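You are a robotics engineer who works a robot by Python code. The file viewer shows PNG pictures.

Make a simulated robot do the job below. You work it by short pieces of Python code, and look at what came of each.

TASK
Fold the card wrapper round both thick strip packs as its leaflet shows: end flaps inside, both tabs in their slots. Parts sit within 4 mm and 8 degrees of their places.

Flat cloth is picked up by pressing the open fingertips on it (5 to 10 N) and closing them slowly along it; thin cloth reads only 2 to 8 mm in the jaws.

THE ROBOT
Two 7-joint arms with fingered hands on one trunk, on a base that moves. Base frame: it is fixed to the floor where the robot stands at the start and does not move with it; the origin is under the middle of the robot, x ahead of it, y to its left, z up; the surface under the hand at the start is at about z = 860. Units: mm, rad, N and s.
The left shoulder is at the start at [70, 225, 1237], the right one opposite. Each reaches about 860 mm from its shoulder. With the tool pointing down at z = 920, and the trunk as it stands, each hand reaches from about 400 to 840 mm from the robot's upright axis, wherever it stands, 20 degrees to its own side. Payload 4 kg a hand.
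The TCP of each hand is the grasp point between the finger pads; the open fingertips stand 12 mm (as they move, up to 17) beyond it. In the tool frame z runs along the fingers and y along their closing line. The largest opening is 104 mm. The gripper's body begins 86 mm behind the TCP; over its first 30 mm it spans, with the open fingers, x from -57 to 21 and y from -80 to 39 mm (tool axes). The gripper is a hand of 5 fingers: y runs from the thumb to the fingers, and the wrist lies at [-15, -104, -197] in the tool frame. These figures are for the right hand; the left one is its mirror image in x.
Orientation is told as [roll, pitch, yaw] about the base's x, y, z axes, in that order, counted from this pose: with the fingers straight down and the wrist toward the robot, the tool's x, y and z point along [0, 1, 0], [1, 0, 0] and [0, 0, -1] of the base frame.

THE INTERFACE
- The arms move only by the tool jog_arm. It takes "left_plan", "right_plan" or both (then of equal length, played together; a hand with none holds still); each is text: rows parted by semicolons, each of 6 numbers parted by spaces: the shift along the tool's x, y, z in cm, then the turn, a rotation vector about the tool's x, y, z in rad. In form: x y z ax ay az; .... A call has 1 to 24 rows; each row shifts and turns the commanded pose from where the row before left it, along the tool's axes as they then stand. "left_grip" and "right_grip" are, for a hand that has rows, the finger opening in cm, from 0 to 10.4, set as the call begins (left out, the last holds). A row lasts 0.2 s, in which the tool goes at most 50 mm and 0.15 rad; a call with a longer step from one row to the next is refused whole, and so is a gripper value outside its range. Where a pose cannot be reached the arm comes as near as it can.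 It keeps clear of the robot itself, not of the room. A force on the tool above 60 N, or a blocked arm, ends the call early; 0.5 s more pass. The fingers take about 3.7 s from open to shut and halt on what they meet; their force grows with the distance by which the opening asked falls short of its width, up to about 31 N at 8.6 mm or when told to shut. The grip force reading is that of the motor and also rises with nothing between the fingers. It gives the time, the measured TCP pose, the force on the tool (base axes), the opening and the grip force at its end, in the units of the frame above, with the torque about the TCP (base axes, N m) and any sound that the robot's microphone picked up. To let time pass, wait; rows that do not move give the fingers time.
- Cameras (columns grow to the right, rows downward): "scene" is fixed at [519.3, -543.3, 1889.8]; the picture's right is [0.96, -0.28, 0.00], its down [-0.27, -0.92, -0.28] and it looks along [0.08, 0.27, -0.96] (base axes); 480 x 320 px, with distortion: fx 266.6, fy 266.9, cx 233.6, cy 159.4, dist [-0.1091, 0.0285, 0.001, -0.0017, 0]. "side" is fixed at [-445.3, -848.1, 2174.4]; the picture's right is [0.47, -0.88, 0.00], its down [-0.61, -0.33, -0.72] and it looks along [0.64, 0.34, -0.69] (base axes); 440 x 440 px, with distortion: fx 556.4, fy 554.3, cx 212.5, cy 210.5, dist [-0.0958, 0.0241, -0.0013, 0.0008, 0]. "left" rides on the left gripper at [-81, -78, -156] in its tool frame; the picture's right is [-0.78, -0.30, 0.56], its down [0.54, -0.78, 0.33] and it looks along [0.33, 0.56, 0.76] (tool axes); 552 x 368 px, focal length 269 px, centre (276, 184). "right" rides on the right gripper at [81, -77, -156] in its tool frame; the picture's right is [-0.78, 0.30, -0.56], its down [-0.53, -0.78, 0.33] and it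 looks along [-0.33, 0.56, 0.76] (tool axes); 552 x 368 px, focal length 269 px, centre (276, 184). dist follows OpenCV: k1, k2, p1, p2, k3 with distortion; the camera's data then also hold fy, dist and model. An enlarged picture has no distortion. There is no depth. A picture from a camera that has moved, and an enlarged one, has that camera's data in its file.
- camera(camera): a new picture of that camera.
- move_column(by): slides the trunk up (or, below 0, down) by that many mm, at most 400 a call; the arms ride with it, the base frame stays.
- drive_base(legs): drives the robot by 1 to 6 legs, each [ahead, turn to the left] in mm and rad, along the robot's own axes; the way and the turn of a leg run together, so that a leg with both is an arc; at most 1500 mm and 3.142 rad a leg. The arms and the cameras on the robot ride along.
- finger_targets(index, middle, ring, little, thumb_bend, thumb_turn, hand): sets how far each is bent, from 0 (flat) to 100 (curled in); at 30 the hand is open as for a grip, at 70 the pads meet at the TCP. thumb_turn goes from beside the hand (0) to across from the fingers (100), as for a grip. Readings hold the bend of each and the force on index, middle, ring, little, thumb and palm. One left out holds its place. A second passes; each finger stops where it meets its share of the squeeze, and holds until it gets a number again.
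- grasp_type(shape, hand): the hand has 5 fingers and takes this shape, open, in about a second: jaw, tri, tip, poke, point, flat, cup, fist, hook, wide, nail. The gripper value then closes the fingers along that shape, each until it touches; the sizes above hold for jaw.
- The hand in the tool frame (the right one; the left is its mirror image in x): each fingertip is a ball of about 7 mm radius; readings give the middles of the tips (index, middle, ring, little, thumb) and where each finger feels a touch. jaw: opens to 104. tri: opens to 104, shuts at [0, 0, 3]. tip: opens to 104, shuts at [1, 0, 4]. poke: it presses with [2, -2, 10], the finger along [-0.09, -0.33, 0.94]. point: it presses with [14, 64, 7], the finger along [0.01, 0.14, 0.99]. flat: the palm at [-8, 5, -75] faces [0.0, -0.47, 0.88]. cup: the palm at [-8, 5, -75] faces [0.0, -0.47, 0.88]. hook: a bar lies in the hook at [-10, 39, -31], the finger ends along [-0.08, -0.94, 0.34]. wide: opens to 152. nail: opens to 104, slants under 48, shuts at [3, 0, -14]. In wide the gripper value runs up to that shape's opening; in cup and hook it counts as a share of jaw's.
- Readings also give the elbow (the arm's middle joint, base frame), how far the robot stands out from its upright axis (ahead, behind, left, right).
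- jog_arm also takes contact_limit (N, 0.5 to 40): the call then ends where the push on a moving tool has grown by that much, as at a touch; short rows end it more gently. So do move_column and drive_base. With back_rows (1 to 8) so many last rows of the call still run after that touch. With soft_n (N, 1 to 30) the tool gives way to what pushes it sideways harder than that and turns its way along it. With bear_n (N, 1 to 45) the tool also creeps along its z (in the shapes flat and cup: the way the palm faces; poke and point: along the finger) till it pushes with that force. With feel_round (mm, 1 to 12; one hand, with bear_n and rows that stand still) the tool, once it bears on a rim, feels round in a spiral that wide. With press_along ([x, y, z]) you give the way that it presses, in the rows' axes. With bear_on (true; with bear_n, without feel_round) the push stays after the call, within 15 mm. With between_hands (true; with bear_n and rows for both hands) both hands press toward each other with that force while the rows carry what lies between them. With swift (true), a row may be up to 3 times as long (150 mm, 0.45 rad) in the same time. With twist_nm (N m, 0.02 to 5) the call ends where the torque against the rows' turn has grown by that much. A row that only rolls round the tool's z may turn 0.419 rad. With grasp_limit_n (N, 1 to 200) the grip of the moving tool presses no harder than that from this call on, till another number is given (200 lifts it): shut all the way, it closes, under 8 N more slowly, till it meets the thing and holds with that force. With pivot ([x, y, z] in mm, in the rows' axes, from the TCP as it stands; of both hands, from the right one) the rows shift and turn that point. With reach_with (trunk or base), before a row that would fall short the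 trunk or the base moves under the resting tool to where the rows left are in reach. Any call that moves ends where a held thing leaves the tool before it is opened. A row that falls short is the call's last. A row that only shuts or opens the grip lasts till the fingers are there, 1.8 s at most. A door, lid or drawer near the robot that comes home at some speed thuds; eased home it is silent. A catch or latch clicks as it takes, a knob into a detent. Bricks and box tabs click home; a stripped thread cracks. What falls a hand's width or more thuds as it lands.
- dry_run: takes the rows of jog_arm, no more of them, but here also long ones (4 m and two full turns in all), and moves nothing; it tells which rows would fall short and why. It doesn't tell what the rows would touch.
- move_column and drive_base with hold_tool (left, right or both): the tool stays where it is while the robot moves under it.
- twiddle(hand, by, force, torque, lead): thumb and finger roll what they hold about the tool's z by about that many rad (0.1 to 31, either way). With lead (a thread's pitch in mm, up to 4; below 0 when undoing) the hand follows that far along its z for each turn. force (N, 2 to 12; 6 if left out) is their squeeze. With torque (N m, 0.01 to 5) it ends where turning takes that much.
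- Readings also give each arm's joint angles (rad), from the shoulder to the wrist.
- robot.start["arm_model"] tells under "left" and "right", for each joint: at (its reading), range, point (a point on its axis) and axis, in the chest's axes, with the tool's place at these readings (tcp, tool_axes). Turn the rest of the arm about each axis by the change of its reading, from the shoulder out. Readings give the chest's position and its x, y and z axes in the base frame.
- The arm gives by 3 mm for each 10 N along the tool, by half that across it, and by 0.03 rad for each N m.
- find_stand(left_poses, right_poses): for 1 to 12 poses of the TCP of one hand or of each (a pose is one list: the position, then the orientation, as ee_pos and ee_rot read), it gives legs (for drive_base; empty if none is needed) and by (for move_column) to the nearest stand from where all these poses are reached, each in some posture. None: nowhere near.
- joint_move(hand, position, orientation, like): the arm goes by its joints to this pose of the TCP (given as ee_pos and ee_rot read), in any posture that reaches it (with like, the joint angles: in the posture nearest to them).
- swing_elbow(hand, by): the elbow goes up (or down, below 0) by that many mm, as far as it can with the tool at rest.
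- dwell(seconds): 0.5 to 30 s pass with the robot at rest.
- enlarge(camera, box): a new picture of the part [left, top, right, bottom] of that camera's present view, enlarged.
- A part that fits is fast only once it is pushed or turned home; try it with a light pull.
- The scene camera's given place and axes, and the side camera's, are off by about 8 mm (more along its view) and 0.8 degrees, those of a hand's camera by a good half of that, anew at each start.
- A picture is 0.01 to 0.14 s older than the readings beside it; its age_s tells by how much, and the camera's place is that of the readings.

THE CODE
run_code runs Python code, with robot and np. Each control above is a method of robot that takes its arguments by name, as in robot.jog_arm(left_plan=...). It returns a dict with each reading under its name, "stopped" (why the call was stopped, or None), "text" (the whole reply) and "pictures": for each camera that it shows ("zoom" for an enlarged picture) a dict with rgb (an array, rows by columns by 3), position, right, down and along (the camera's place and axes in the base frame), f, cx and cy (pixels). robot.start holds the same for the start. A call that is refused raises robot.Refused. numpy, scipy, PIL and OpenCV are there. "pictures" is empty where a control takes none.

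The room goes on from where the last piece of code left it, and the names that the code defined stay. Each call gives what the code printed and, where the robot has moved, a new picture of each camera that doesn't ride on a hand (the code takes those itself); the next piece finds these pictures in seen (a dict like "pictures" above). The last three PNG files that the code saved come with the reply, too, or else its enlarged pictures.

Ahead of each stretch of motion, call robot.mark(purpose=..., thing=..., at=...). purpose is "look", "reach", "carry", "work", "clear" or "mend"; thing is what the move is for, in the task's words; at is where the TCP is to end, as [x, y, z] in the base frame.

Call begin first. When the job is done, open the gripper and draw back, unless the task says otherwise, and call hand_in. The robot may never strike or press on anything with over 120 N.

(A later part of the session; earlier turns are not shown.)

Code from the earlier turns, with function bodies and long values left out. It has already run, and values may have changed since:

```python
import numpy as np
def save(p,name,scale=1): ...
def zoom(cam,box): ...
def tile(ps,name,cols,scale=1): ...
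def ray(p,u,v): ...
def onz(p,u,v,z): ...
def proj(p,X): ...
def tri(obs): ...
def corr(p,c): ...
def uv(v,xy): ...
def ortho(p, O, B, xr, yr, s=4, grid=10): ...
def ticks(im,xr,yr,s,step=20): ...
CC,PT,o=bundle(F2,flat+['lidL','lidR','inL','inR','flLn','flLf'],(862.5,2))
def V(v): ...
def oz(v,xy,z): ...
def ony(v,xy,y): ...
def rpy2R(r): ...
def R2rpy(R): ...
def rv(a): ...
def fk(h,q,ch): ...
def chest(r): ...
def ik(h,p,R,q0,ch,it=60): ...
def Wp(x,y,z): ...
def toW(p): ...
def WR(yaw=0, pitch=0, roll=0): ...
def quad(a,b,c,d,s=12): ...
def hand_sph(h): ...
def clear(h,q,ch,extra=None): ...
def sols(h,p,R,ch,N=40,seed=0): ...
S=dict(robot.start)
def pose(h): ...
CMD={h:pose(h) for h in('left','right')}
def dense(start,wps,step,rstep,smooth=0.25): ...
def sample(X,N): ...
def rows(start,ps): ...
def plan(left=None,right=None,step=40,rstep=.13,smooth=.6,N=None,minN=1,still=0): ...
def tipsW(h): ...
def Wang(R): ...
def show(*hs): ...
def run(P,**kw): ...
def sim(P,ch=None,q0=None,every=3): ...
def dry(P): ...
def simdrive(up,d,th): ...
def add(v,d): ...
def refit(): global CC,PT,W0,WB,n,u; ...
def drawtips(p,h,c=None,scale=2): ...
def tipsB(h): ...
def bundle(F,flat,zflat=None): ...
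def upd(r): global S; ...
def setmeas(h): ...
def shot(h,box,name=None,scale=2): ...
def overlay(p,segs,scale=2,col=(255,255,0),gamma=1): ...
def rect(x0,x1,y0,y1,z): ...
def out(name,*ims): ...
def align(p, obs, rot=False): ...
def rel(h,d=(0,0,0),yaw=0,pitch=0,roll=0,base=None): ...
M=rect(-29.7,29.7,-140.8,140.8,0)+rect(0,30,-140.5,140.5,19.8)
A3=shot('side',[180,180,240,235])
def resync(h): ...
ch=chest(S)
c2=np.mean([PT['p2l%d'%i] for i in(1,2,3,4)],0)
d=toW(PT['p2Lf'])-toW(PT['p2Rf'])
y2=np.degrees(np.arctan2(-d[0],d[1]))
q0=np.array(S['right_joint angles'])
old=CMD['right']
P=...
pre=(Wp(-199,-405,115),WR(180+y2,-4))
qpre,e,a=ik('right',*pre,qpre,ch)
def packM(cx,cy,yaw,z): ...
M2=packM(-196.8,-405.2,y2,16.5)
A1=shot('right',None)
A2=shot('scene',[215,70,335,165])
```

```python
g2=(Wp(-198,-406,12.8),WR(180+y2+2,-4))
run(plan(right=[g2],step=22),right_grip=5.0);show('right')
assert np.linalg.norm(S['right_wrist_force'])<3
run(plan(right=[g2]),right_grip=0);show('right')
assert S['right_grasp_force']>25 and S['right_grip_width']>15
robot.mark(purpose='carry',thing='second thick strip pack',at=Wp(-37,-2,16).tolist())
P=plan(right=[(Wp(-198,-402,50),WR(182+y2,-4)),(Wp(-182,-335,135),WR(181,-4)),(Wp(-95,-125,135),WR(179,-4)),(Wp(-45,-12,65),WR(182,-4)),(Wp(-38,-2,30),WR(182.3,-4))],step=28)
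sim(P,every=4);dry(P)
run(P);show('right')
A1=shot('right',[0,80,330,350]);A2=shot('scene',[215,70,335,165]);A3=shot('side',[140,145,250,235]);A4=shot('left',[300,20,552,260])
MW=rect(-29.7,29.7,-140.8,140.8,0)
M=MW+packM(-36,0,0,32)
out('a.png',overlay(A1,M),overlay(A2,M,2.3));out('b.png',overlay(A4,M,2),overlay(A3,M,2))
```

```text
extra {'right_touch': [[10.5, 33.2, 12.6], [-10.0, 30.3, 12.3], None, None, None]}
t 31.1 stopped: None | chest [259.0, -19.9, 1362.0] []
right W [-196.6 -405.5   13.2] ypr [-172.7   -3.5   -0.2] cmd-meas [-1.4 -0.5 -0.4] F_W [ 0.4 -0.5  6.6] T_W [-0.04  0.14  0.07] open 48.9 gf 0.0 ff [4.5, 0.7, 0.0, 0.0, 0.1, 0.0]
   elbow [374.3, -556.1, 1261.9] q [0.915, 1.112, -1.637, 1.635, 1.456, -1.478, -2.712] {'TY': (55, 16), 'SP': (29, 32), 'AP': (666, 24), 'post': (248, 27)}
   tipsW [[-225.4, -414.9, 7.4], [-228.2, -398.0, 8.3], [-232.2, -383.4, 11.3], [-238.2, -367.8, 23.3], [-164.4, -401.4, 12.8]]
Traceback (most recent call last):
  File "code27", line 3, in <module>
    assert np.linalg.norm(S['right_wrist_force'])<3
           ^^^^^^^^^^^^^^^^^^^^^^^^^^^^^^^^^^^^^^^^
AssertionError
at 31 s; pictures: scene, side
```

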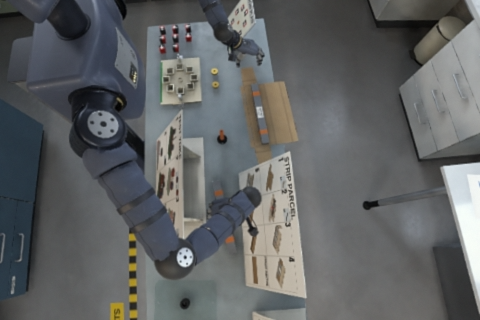

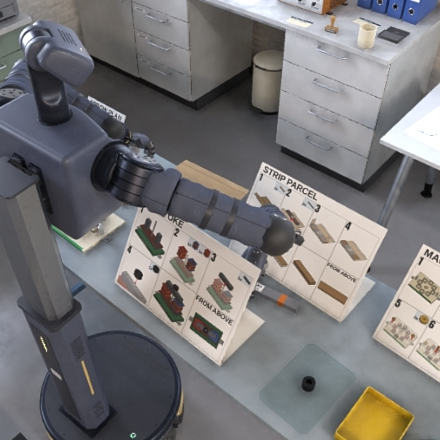

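```python
g2=rel('right',(0,0,2.6))
run(plan(right=[g2],still=7),right_grip=0);show('right')
assert S['right_grasp_force']>25 and S['right_grip_width']>15
robot.mark(purpose='carry',thing='second thick strip pack',at=Wp(-37,-2,17).tolist())
P=plan(right=[(Wp(-198,-402,50),WR(182+y2,-4)),(Wp(-182,-335,137),WR(181,-4)),(Wp(-95,-125,137),WR(179,-4)),(Wp(-45,-12,65),WR(182,-4)),(Wp(-38,-2,32),WR(182.3,-4))],step=26)
sim(P,every=4);dry(P)
print(S['right_touch'])
```

```text
extra {'left_mean force': [-0.03, -0.01, 0.01], 'right_mean force': [-1.31, 0.33, -0.18], 'right_touch': [[5.4, 15.4, 4.6], [-11.1, 14.6, 4.6], [-27.1, 14.6, 1.3], None, [0.6, -13.6, 2.7]]}
t 32.9 stopped: None | chest [260.1, -21.8, 1363.6] []
right W [-197.4 -406.2   14.3] ypr [-172.6   -3.6    0. ] cmd-meas [-0.6  0.2  1.1] F_W [-1.7  0.4 -0.9] T_W [-0.01  0.08  0.15] open 23.8 gf 30.9 ff [15.0, 8.8, 5.3, 0.1, 28.2, 0.0]
   elbow [373.8, -558.9, 1265.7] q [0.915, 1.115, -1.637, 1.644, 1.454, -1.478, -2.714] {'TY': (57, 16), 'SP': (30, 32), 'AP': (667, 24), 'post': (249, 27)}
   tipsW [[-216.8, -414.8, 9.0], [-217.8, -397.2, 9.1], [-219.2, -381.0, 12.0], [-220.0, -366.1, 25.1], [-178.4, -404.8, 13.8]]
right 0 [-198. -402.   40.] [ 0.95  1.16 -1.62  1.72  1.47 -1.52 -2.68] 0.0 [ 365. -565. 1275.] {'TY': (66, 16), 'SP': (44, 32), 'AP': (665, 24), 'post': (248, 27)}
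right 4 [-185. -347.  120.] [ 1.07  1.16 -1.54  1.9   1.61 -1.67 -2.43] 0.0 [ 375. -567. 1292.] {'TY': (98, 29), 'SP': (77, 32), 'AP': (628, 24), 'post': (218, 29)}
right 8 [-151. -261.  137.] [ 1.12  0.93 -1.51  1.86  1.68 -1.71 -2.21] 0.0 [ 442. -535. 1271.] {'TY': (106, 11), 'SP': (63, 32), 'AP': (546, 25), 'post': (151, 29)}
right 12 [-113. -169.  137.] [ 1.15  0.64 -1.5   1.69  1.71 -1.72 -2.08] 0.0 [ 512. -475. 1251.] {'TY': (108, 9), 'SP': (67, 34), 'AP': (450, 26), 'post': (103, 29)}
right 16 [-77. -83. 110.] [ 1.14  0.35 -1.52  1.38  1.68 -1.7  -2.1 ] 0.0 [ 562. -394. 1233.] {'TY': (103, 8), 'SP': (79, 34), 'AP': (356, 26), 'post': (85, 30)}
right 20 [-43. -10.  54.] [ 1.1   0.02 -1.56  0.89  1.63 -1.66 -2.3 ] 0.0 [ 585. -289. 1214.] {'TY': (90, 8), 'SP': (129, 16), 'AP': (272, 25), 'post': (100, 30)}
right 21 [-38.  -2.  32.] [ 1.07 -0.06 -1.58  0.73  1.61 -1.64 -2.39] 0.0 [ 584. -261. 1207.] {'TY': (83, 8), 'SP': (141, 16), 'AP': (260, 24), 'post': (105, 30)}
['every row is in reach']
[[5.4, 15.4, 4.6], [-11.1, 14.6, 4.6], [-27.1, 14.6, 1.3], None, [0.6, -13.6, 2.7]]
at 33 s; pictures: scene, side
```

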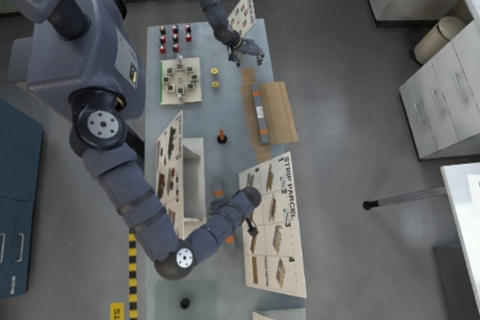

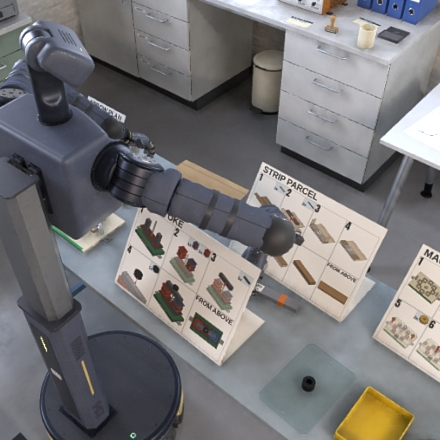

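```python
run(P);show('right')
A1=shot('right',[0,80,330,350]);A2=shot('scene',[215,70,335,165]);A3=shot('side',[140,145,250,235]);A4=shot('left',[300,20,552,260])
MW=rect(-29.7,29.7,-140.8,140.8,0)
M=MW+packM(-38,0,0,33)
out('a.png',overlay(A1,M),overlay(A2,M,2.3));out('b.png',overlay(A4,M,2),overlay(A3,M,2))
```

```text
extra {'right_touch': [[4.7, 16.2, 4.0], [-11.9, 14.8, 3.6], [-27.5, 13.9, 1.0], None, [-0.3, -14.1, 2.0]]}
t 37.9 stopped: None | chest [260.3, -21.3, 1365.0] []
right W [-37.8  -0.2  30.6] ypr [-177.9   -4.1    0.3] cmd-meas [-0.2 -1.8  1.4] F_W [  1.1  -0.1 -10.5] T_W [-0.02  0.01 -0.02] open 21.0 gf 31.0 ff [14.5, 7.6, 5.3, 0.0, 27.2, 0.1]
   elbow [581.5, -260.2, 1208.0] q [1.073, -0.065, -1.588, 0.728, 1.62, -1.63, -2.388] {'TY': (83, 8), 'SP': (142, 16), 'AP': (259, 24), 'post': (105, 30)}
   tipsW [[-57.3, -6.0, 26.1], [-57.3, 10.7, 25.4], [-58.1, 25.5, 28.8], [-56.8, 41.7, 41.7], [-18.4, 0.6, 28.4]]
at 38 s; pictures: scene, side, a.png, b.png
```

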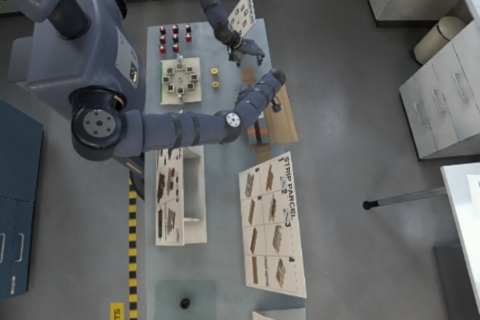

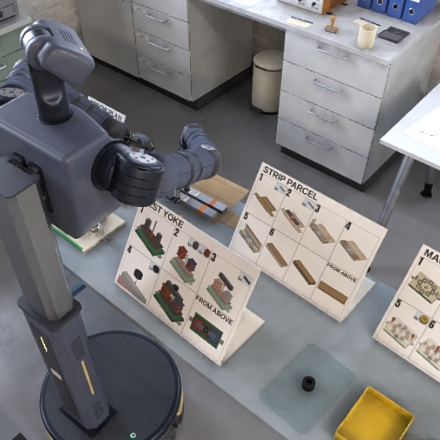

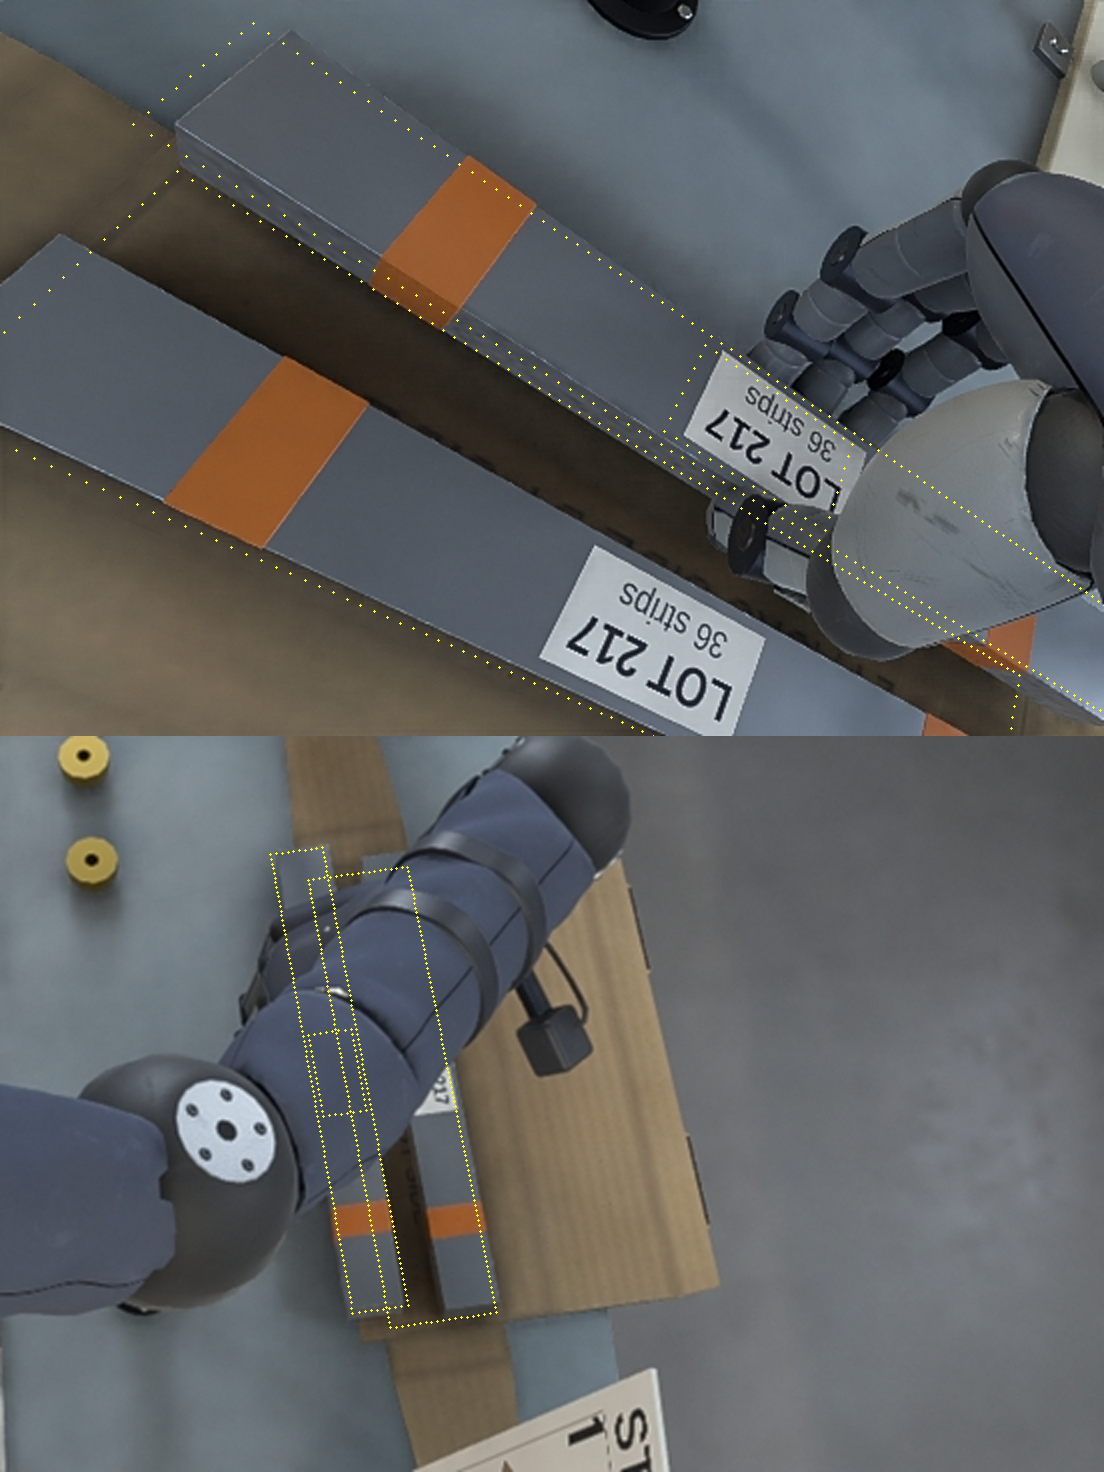

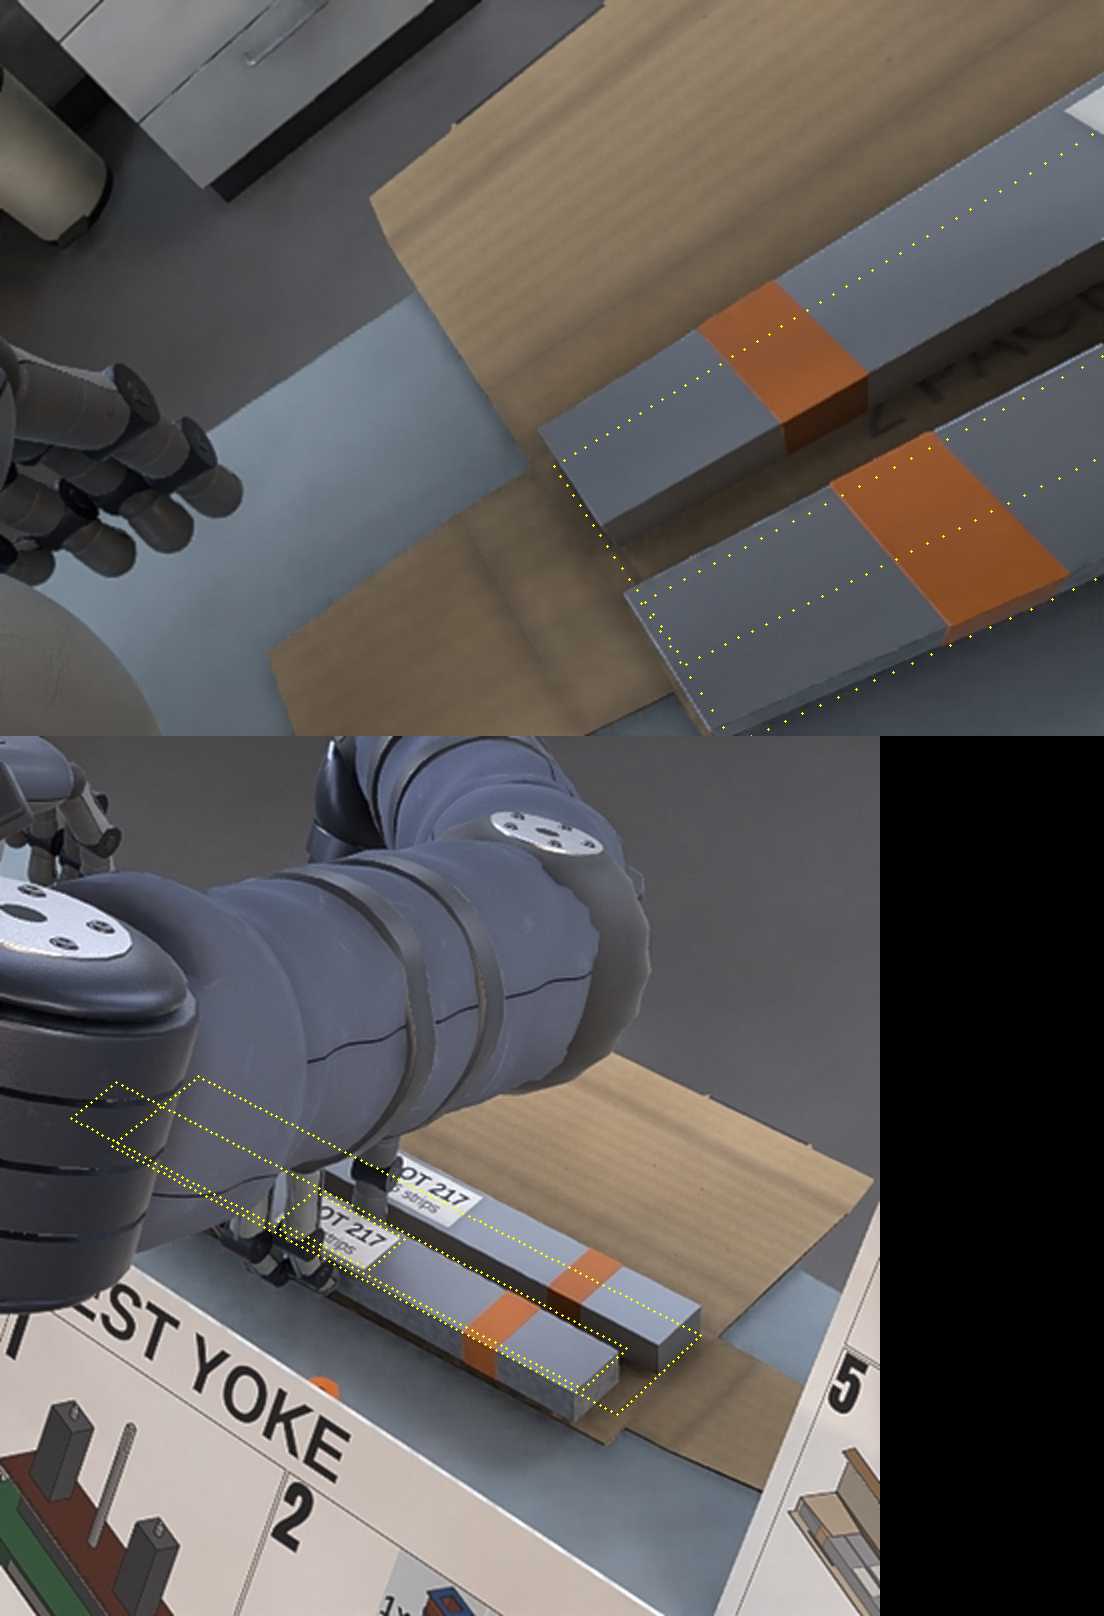

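```python
def T3_(*obs):
    X,e=tri([(p,xy[0]/s,(xy[1]-oy)/s) for p,xy,s,oy in obs]);print(toW(X).round(1),e);return toW(X)
T3_((A1,(176,123),2,0),(A2,(404,1303),2.3,736),(A3,(618,1352),2,736))
T3_((A1,(291,30),2,0),(A2,(349,1311),2.3,736),(A3,(575,1392),2,736))
T3_((A1,(60,234),2,0),(A2,(446,1308),2.3,736),(A3,(658,1342),2,736))
T3_((A4,(624,594),2,0),(A2,(328,844),2.3,736))
T3_((A4,(710,730),2,0),(A2,(277,850),2.3,736))
T3_((A4,(606,528),2,0),(A2,(362,857),2.3,736))
T3_((A1,(684,436),2,0),(A3,(398,1241),2,736));T3_((A1,(594,546),2,0),(A3,(450,1228),2,736))
```

```text
[ -26.1 -137.6   32.1] [1.8, 1.5, 0.4]
[ -55.7 -137.2   31.8] [2.2, 1.5, 0.7]
[  -1.9 -140.4   20.6] [1.4, 1.0, 0.5]
[-19.7 142.3  33.4] [0.2, 0.2]
[-49.2 142.7  33.6] [0.1, 0.1]
[ -0.  138.5  20.6] [0.7, 0.7]
[-27.5 -21.   31.7] [1.2, 1.2]
[  1.4 -25.6  20.5] [1.5, 1.5]
at 38 s; pictures: none, as the robot has not moved
```

```python
run(plan(right=[rel('right',(0.5,-3,-7),yaw=1.2,roll=-.3),rel('right',(0.5,-3,-16),yaw=1.2,roll=-.3)],step=2.5,smooth=.3),contact_limit=7);show('right')
if S['stopped'] or S['right_wrist_force'][2]>-8:
    run(plan(right=[CMD['right']]),right_grip=3.4);show('right');print(S['right_fingertips'])
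A1=shot('right',[0,80,330,350]);A4=shot('left',[330,40,552,280])
M=MW+packM(-37.5,0,0,18)+packM(15,0,0,18)
out('a.png',overlay(A1,M),overlay(A4,M,2))
```

```text
extra {'right_touch': [[5.0, 16.2, 3.7], [-11.2, 15.0, 3.4], [-27.2, 13.8, 0.3], None, [-1.5, -14.6, 2.0]]}
t 39.7 stopped: None | chest [259.6, -21.4, 1365.3] []
right W [-36.7  -4.2  17.8] ypr [-176.4   -3.8    0.1] cmd-meas [-0.8 -0.8 -1.8] F_W [ 1.2 -0.2 -4.3] T_W [0.01 0.03 0.05] open 21.0 gf 31.7 ff [14.5, 7.7, 5.6, 0.0, 28.8, 0.1]
   elbow [581.4, -249.9, 1200.9] q [1.056, -0.094, -1.597, 0.653, 1.602, -1.628, -2.457] {'TY': (79, 8), 'SP': (145, 16), 'AP': (259, 24), 'post': (102, 30)}
   tipsW [[-56.1, -10.6, 13.4], [-56.5, 6.2, 12.6], [-56.8, 21.1, 16.5], [-56.7, 37.2, 28.8], [-17.3, -2.9, 15.5]]
extra {'left_mean force': [0.09, 0.03, 0.06], 'right_mean force': [0.03, -0.37, -2.12]}
t 41.8 stopped: None | chest [259.2, -21.2, 1365.1] []
right W [-39.   -4.5  16.4] ypr [-176.4   -3.8    0.1] cmd-meas [ 1.5 -0.5 -0.4] F_W [-0.7  0.5  0.7] T_W [ 0.01 -0.02 -0.02] open 32.6 gf 0.0 ff [0.1, 0.1, 0.0, 0.1, 0.1, 0.0]
   elbow [581.6, -251.2, 1204.3] q [1.054, -0.087, -1.593, 0.667, 1.599, -1.628, -2.449] {'TY': (78, 8), 'SP': (144, 16), 'AP': (259, 24), 'post': (101, 30)}
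   tipsW [[-62.2, -11.7, 11.1], [-62.9, 4.9, 10.8], [-65.4, 22.1, 14.6], [-68.6, 36.5, 26.8], [-13.0, -2.8, 15.5]]
[[5.8, 23.9, 3.7], [-10.8, 23.6, 4.0], [-28.2, 24.8, 0.1], [-42.7, 26.3, -12.3], [0.0, -25.9, 2.6]]
at 42 s; pictures: scene, side, a.png
```

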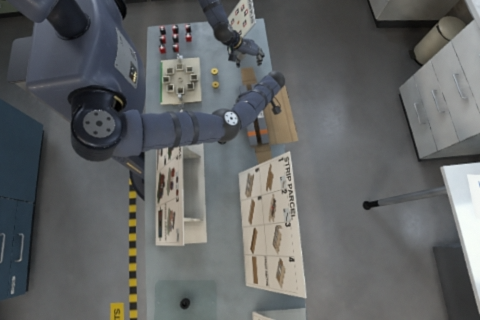

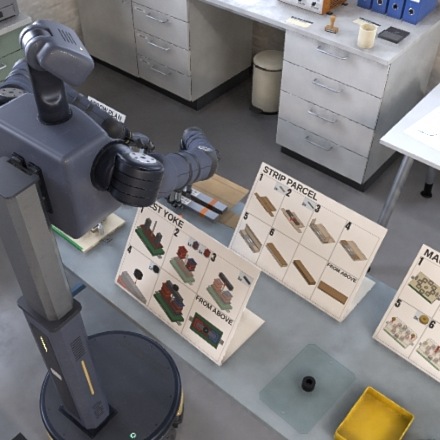

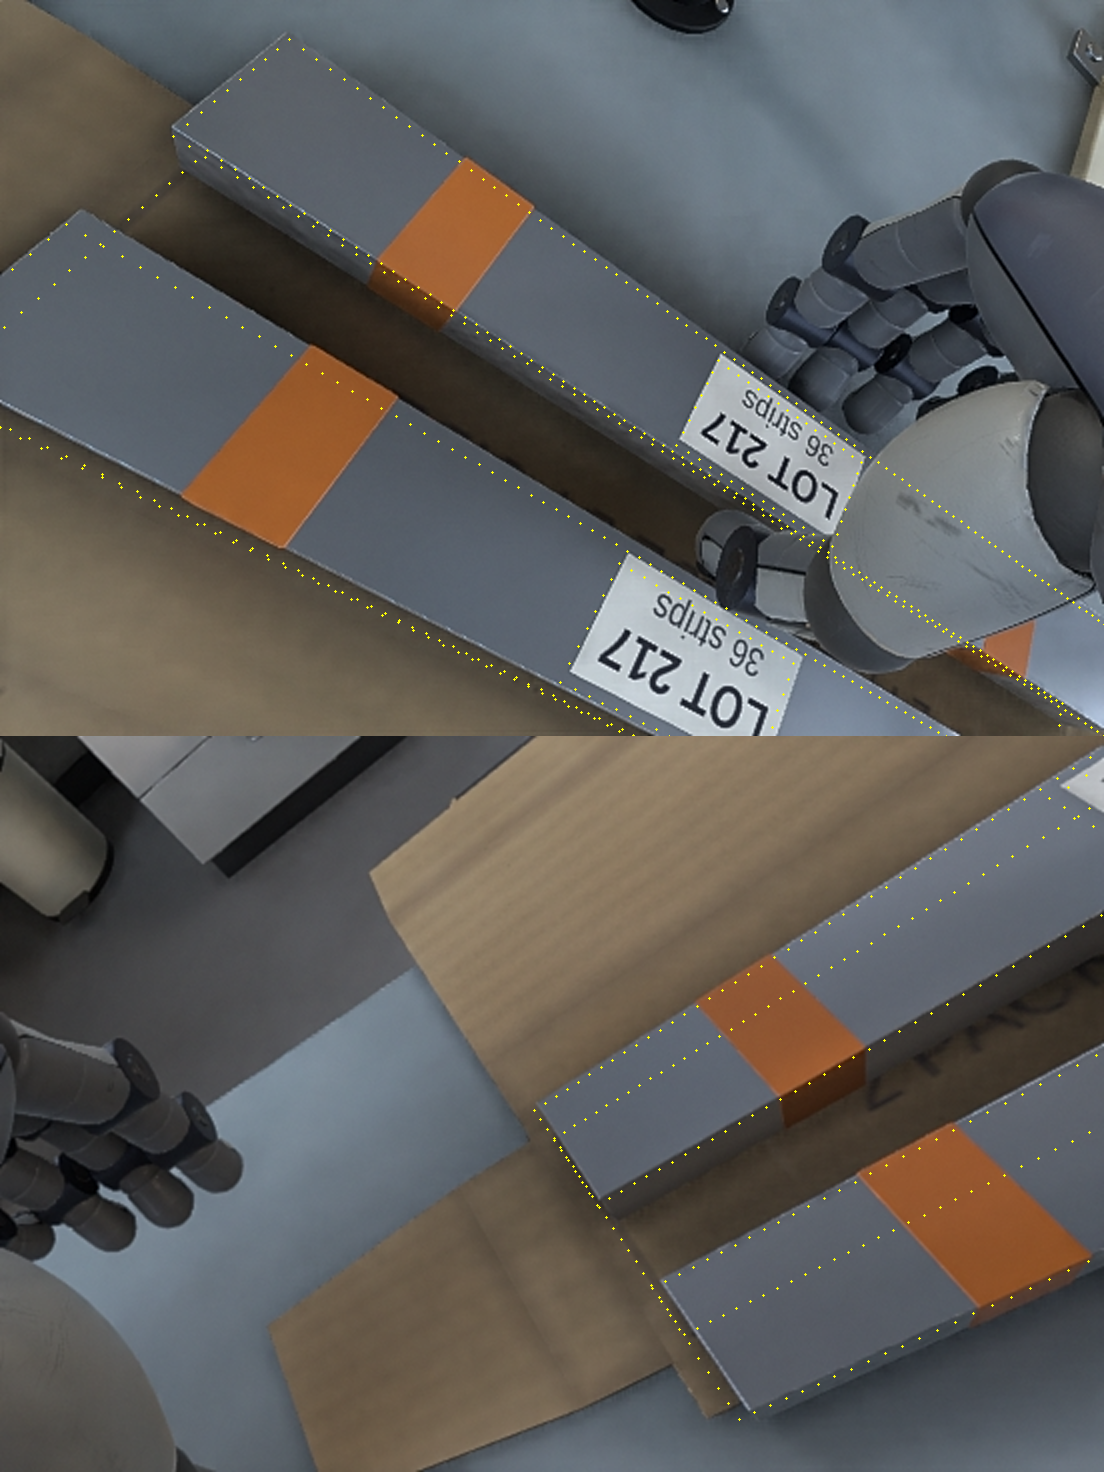

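```python
def at(pt_tool,Wpt,R): return (Wp(*Wpt)-R@np.array(pt_tool,float),R)
ft=np.array([-2.5,23.8,3.9])
cur=toW(CMD['right'][0]+CMD['right'][1]@ft);print(cur)
Rp=WR(180.5,-23)
w=[at(ft,(cur[0]-.5,-1.5,12),WR(182,-13)),at(ft,(cur[0],-.5,12),Rp)]
robot.mark(purpose='work',thing='second thick strip pack',at=at(ft,(-37,-.5,11),Rp)[0].tolist())
P=plan(right=w,rstep=.09);old=CMD['right'];CMD['right']=w[-1]
P2=plan(right=[at(ft,(cur[0]+3,-.5,11),Rp),at(ft,(-37,-.5,11),Rp)],step=3.5);CMD['right']=old
run({'right':P['right']+P2['right']});show('right')
A1=shot('right',[0,80,330,350]);A4=shot('left',[330,40,552,280]);A2=shot('scene',[215,70,335,165]);A3=shot('side',[140,145,250,235])
M=MW+packM(-15,0,0,18)+packM(15,0,0,18)
out('a.png',overlay(A1,M),overlay(A4,M,2));out('b.png',overlay(A2,M,2.3),overlay(A3,M,2))
```

```text
[-61.078  -3.98   10.438]
extra {'right_touch': [[9.0, 27.6, 10.8], [-10.9, 19.7, 6.4], None, None, None]}
t 44.5 stopped: None | chest [258.5, -20.8, 1363.5] []
right W [-22.2  -1.9  23.1] ypr [-179.4  -22.5    0.1] cmd-meas [ 5.6 -0.9  0.8] F_W [-7.9 -0.1  1.7] T_W [-0.04  0.19 -0.01] open 33.6 gf 0.1 ff [5.8, 3.0, 0.0, 0.0, 0.0, 0.0]
   elbow [578.4, -309.6, 1206.2] q [1.072, 0.087, -1.632, 1.103, 1.386, -1.395, -2.119] {'TY': (82, 8), 'SP': (130, 15), 'AP': (266, 24), 'post': (101, 30)}
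   tipsW [[-45.4, -8.5, 8.0], [-43.7, 8.9, 10.3], [-45.3, 26.1, 13.5], [-51.6, 40.5, 24.3], [2.8, -1.6, 30.6]]
at 44 s; pictures: scene, side, a.png, b.png
```

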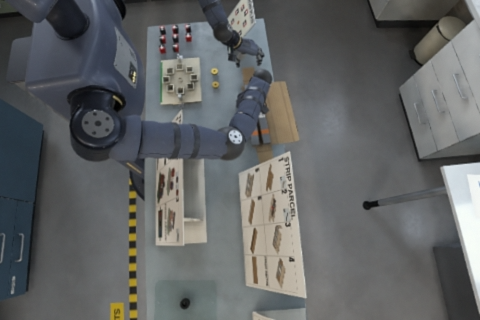

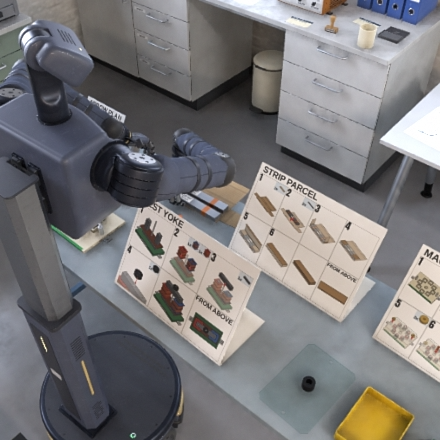

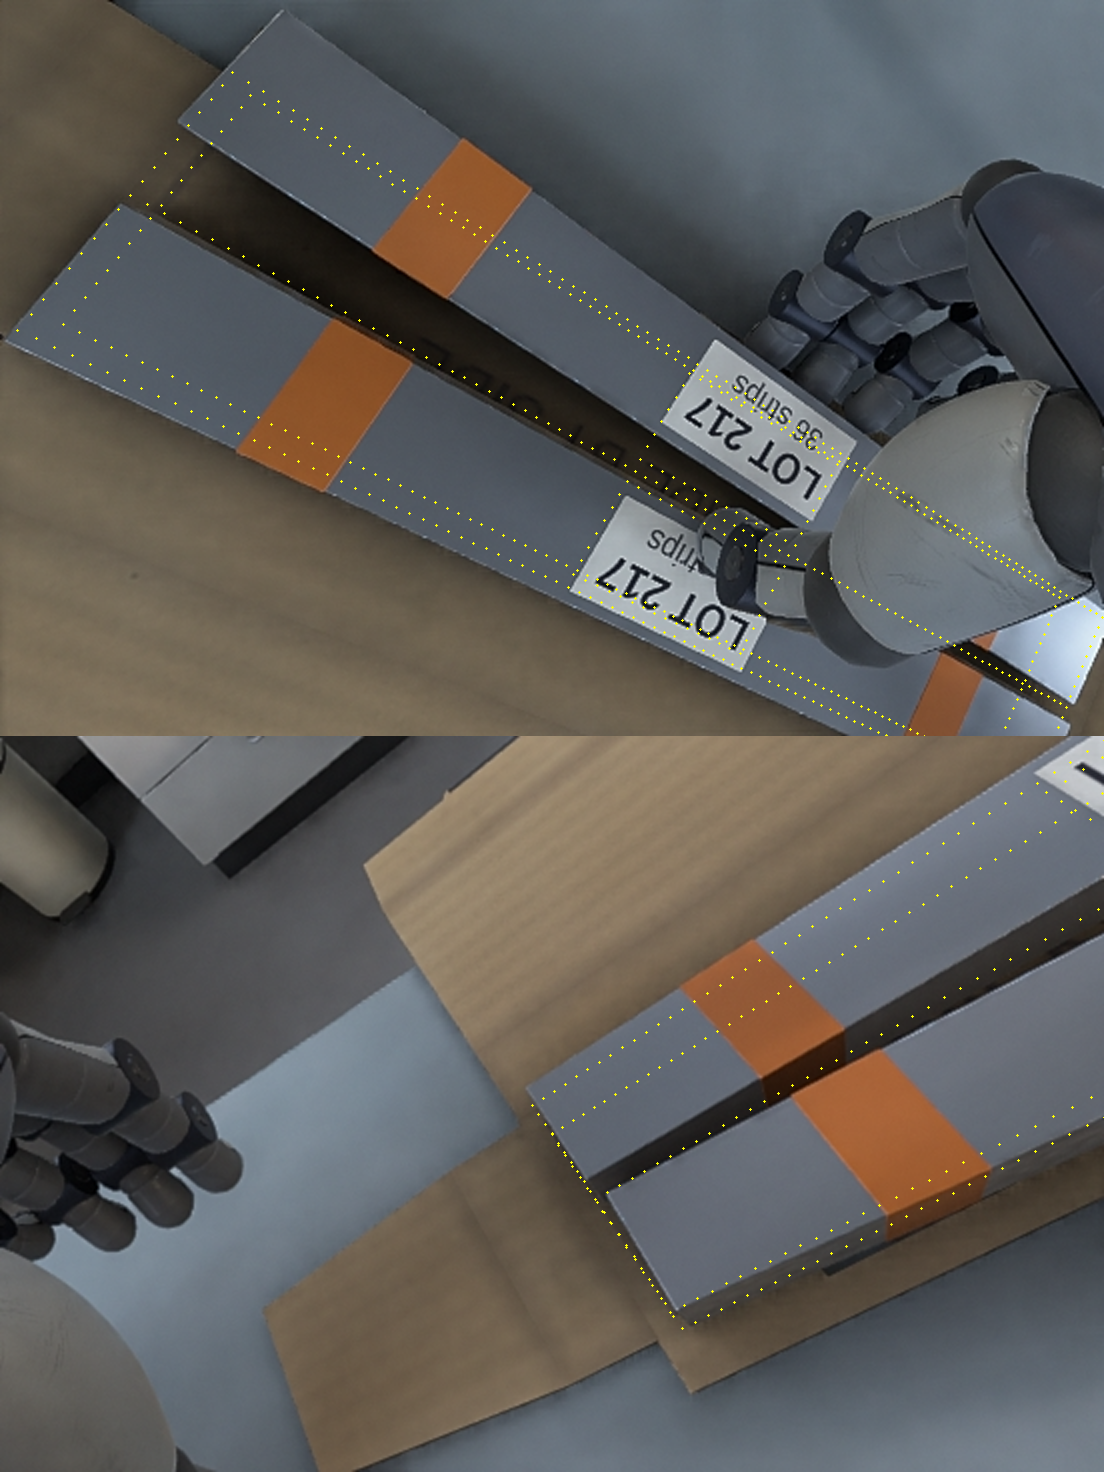

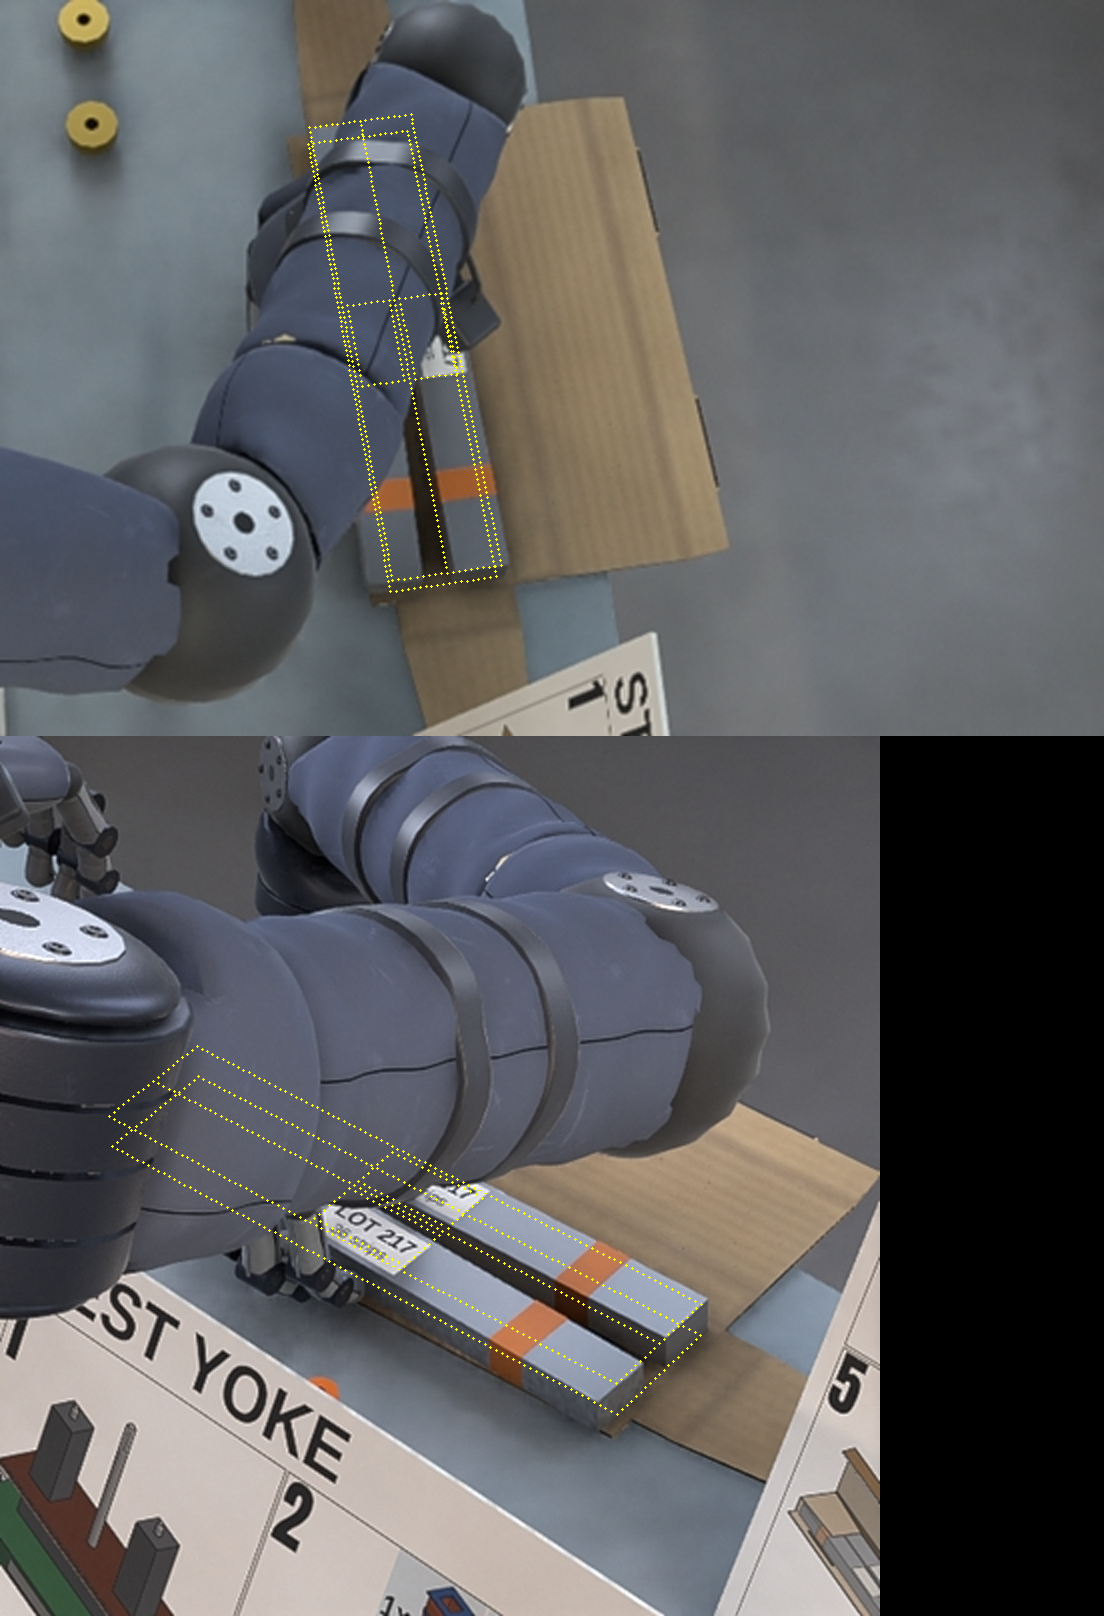

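```python
Rp=WR(182.5,-21)
run(plan(right=[at(ft,(-42,-1.5,13),Rp),at(ft,(-41,-2.5,15),Rp),at(ft,(-28,-2.5,15),Rp)],step=3,smooth=.3));show('right')
def pics():
    global A1,A2,A3,A4
    A1=shot('right',[0,80,330,350]);A4=shot('left',[330,40,552,280]);A2=shot('scene',[215,70,335,165]);A3=shot('side',[140,145,255,235])
pics()
M=rect(-24.7,34.7,-140.8,140.8,0)+packM(-10,0,0,18)+packM(20,0,0,18)
out('a.png',overlay(A1,M),overlay(A4,M,2));out('b.png',overlay(A2,M,2.3),overlay(A3,M,2))
```

```text
extra {'right_touch': [[6.5, 19.3, 6.1], [-11.4, 19.1, 6.0], None, None, None]}
t 46.3 stopped: None | chest [258.9, -21.0, 1363.6] []
right W [-9.7 -2.  27.6] ypr [-177.5  -21.1   -0.1] cmd-meas [ 2.6 -2.  -0.4] F_W [-4.4 -1.1  0.6] T_W [-0.04  0.04 -0.04] open 32.8 gf 0.1 ff [4.0, 0.7, 0.0, 0.0, 0.0, 0.0]
   elbow [579.4, -299.4, 1209.2] q [1.084, 0.049, -1.623, 1.011, 1.41, -1.435, -2.203] {'TY': (85, 8), 'SP': (132, 15), 'AP': (263, 24), 'post': (110, 30)}
   tipsW [[-31.1, -9.1, 15.5], [-31.9, 7.9, 15.2], [-33.9, 25.1, 18.1], [-40.4, 39.5, 28.9], [15.4, -0.9, 34.5]]
at 46 s; pictures: scene, side, a.png, b.png
```

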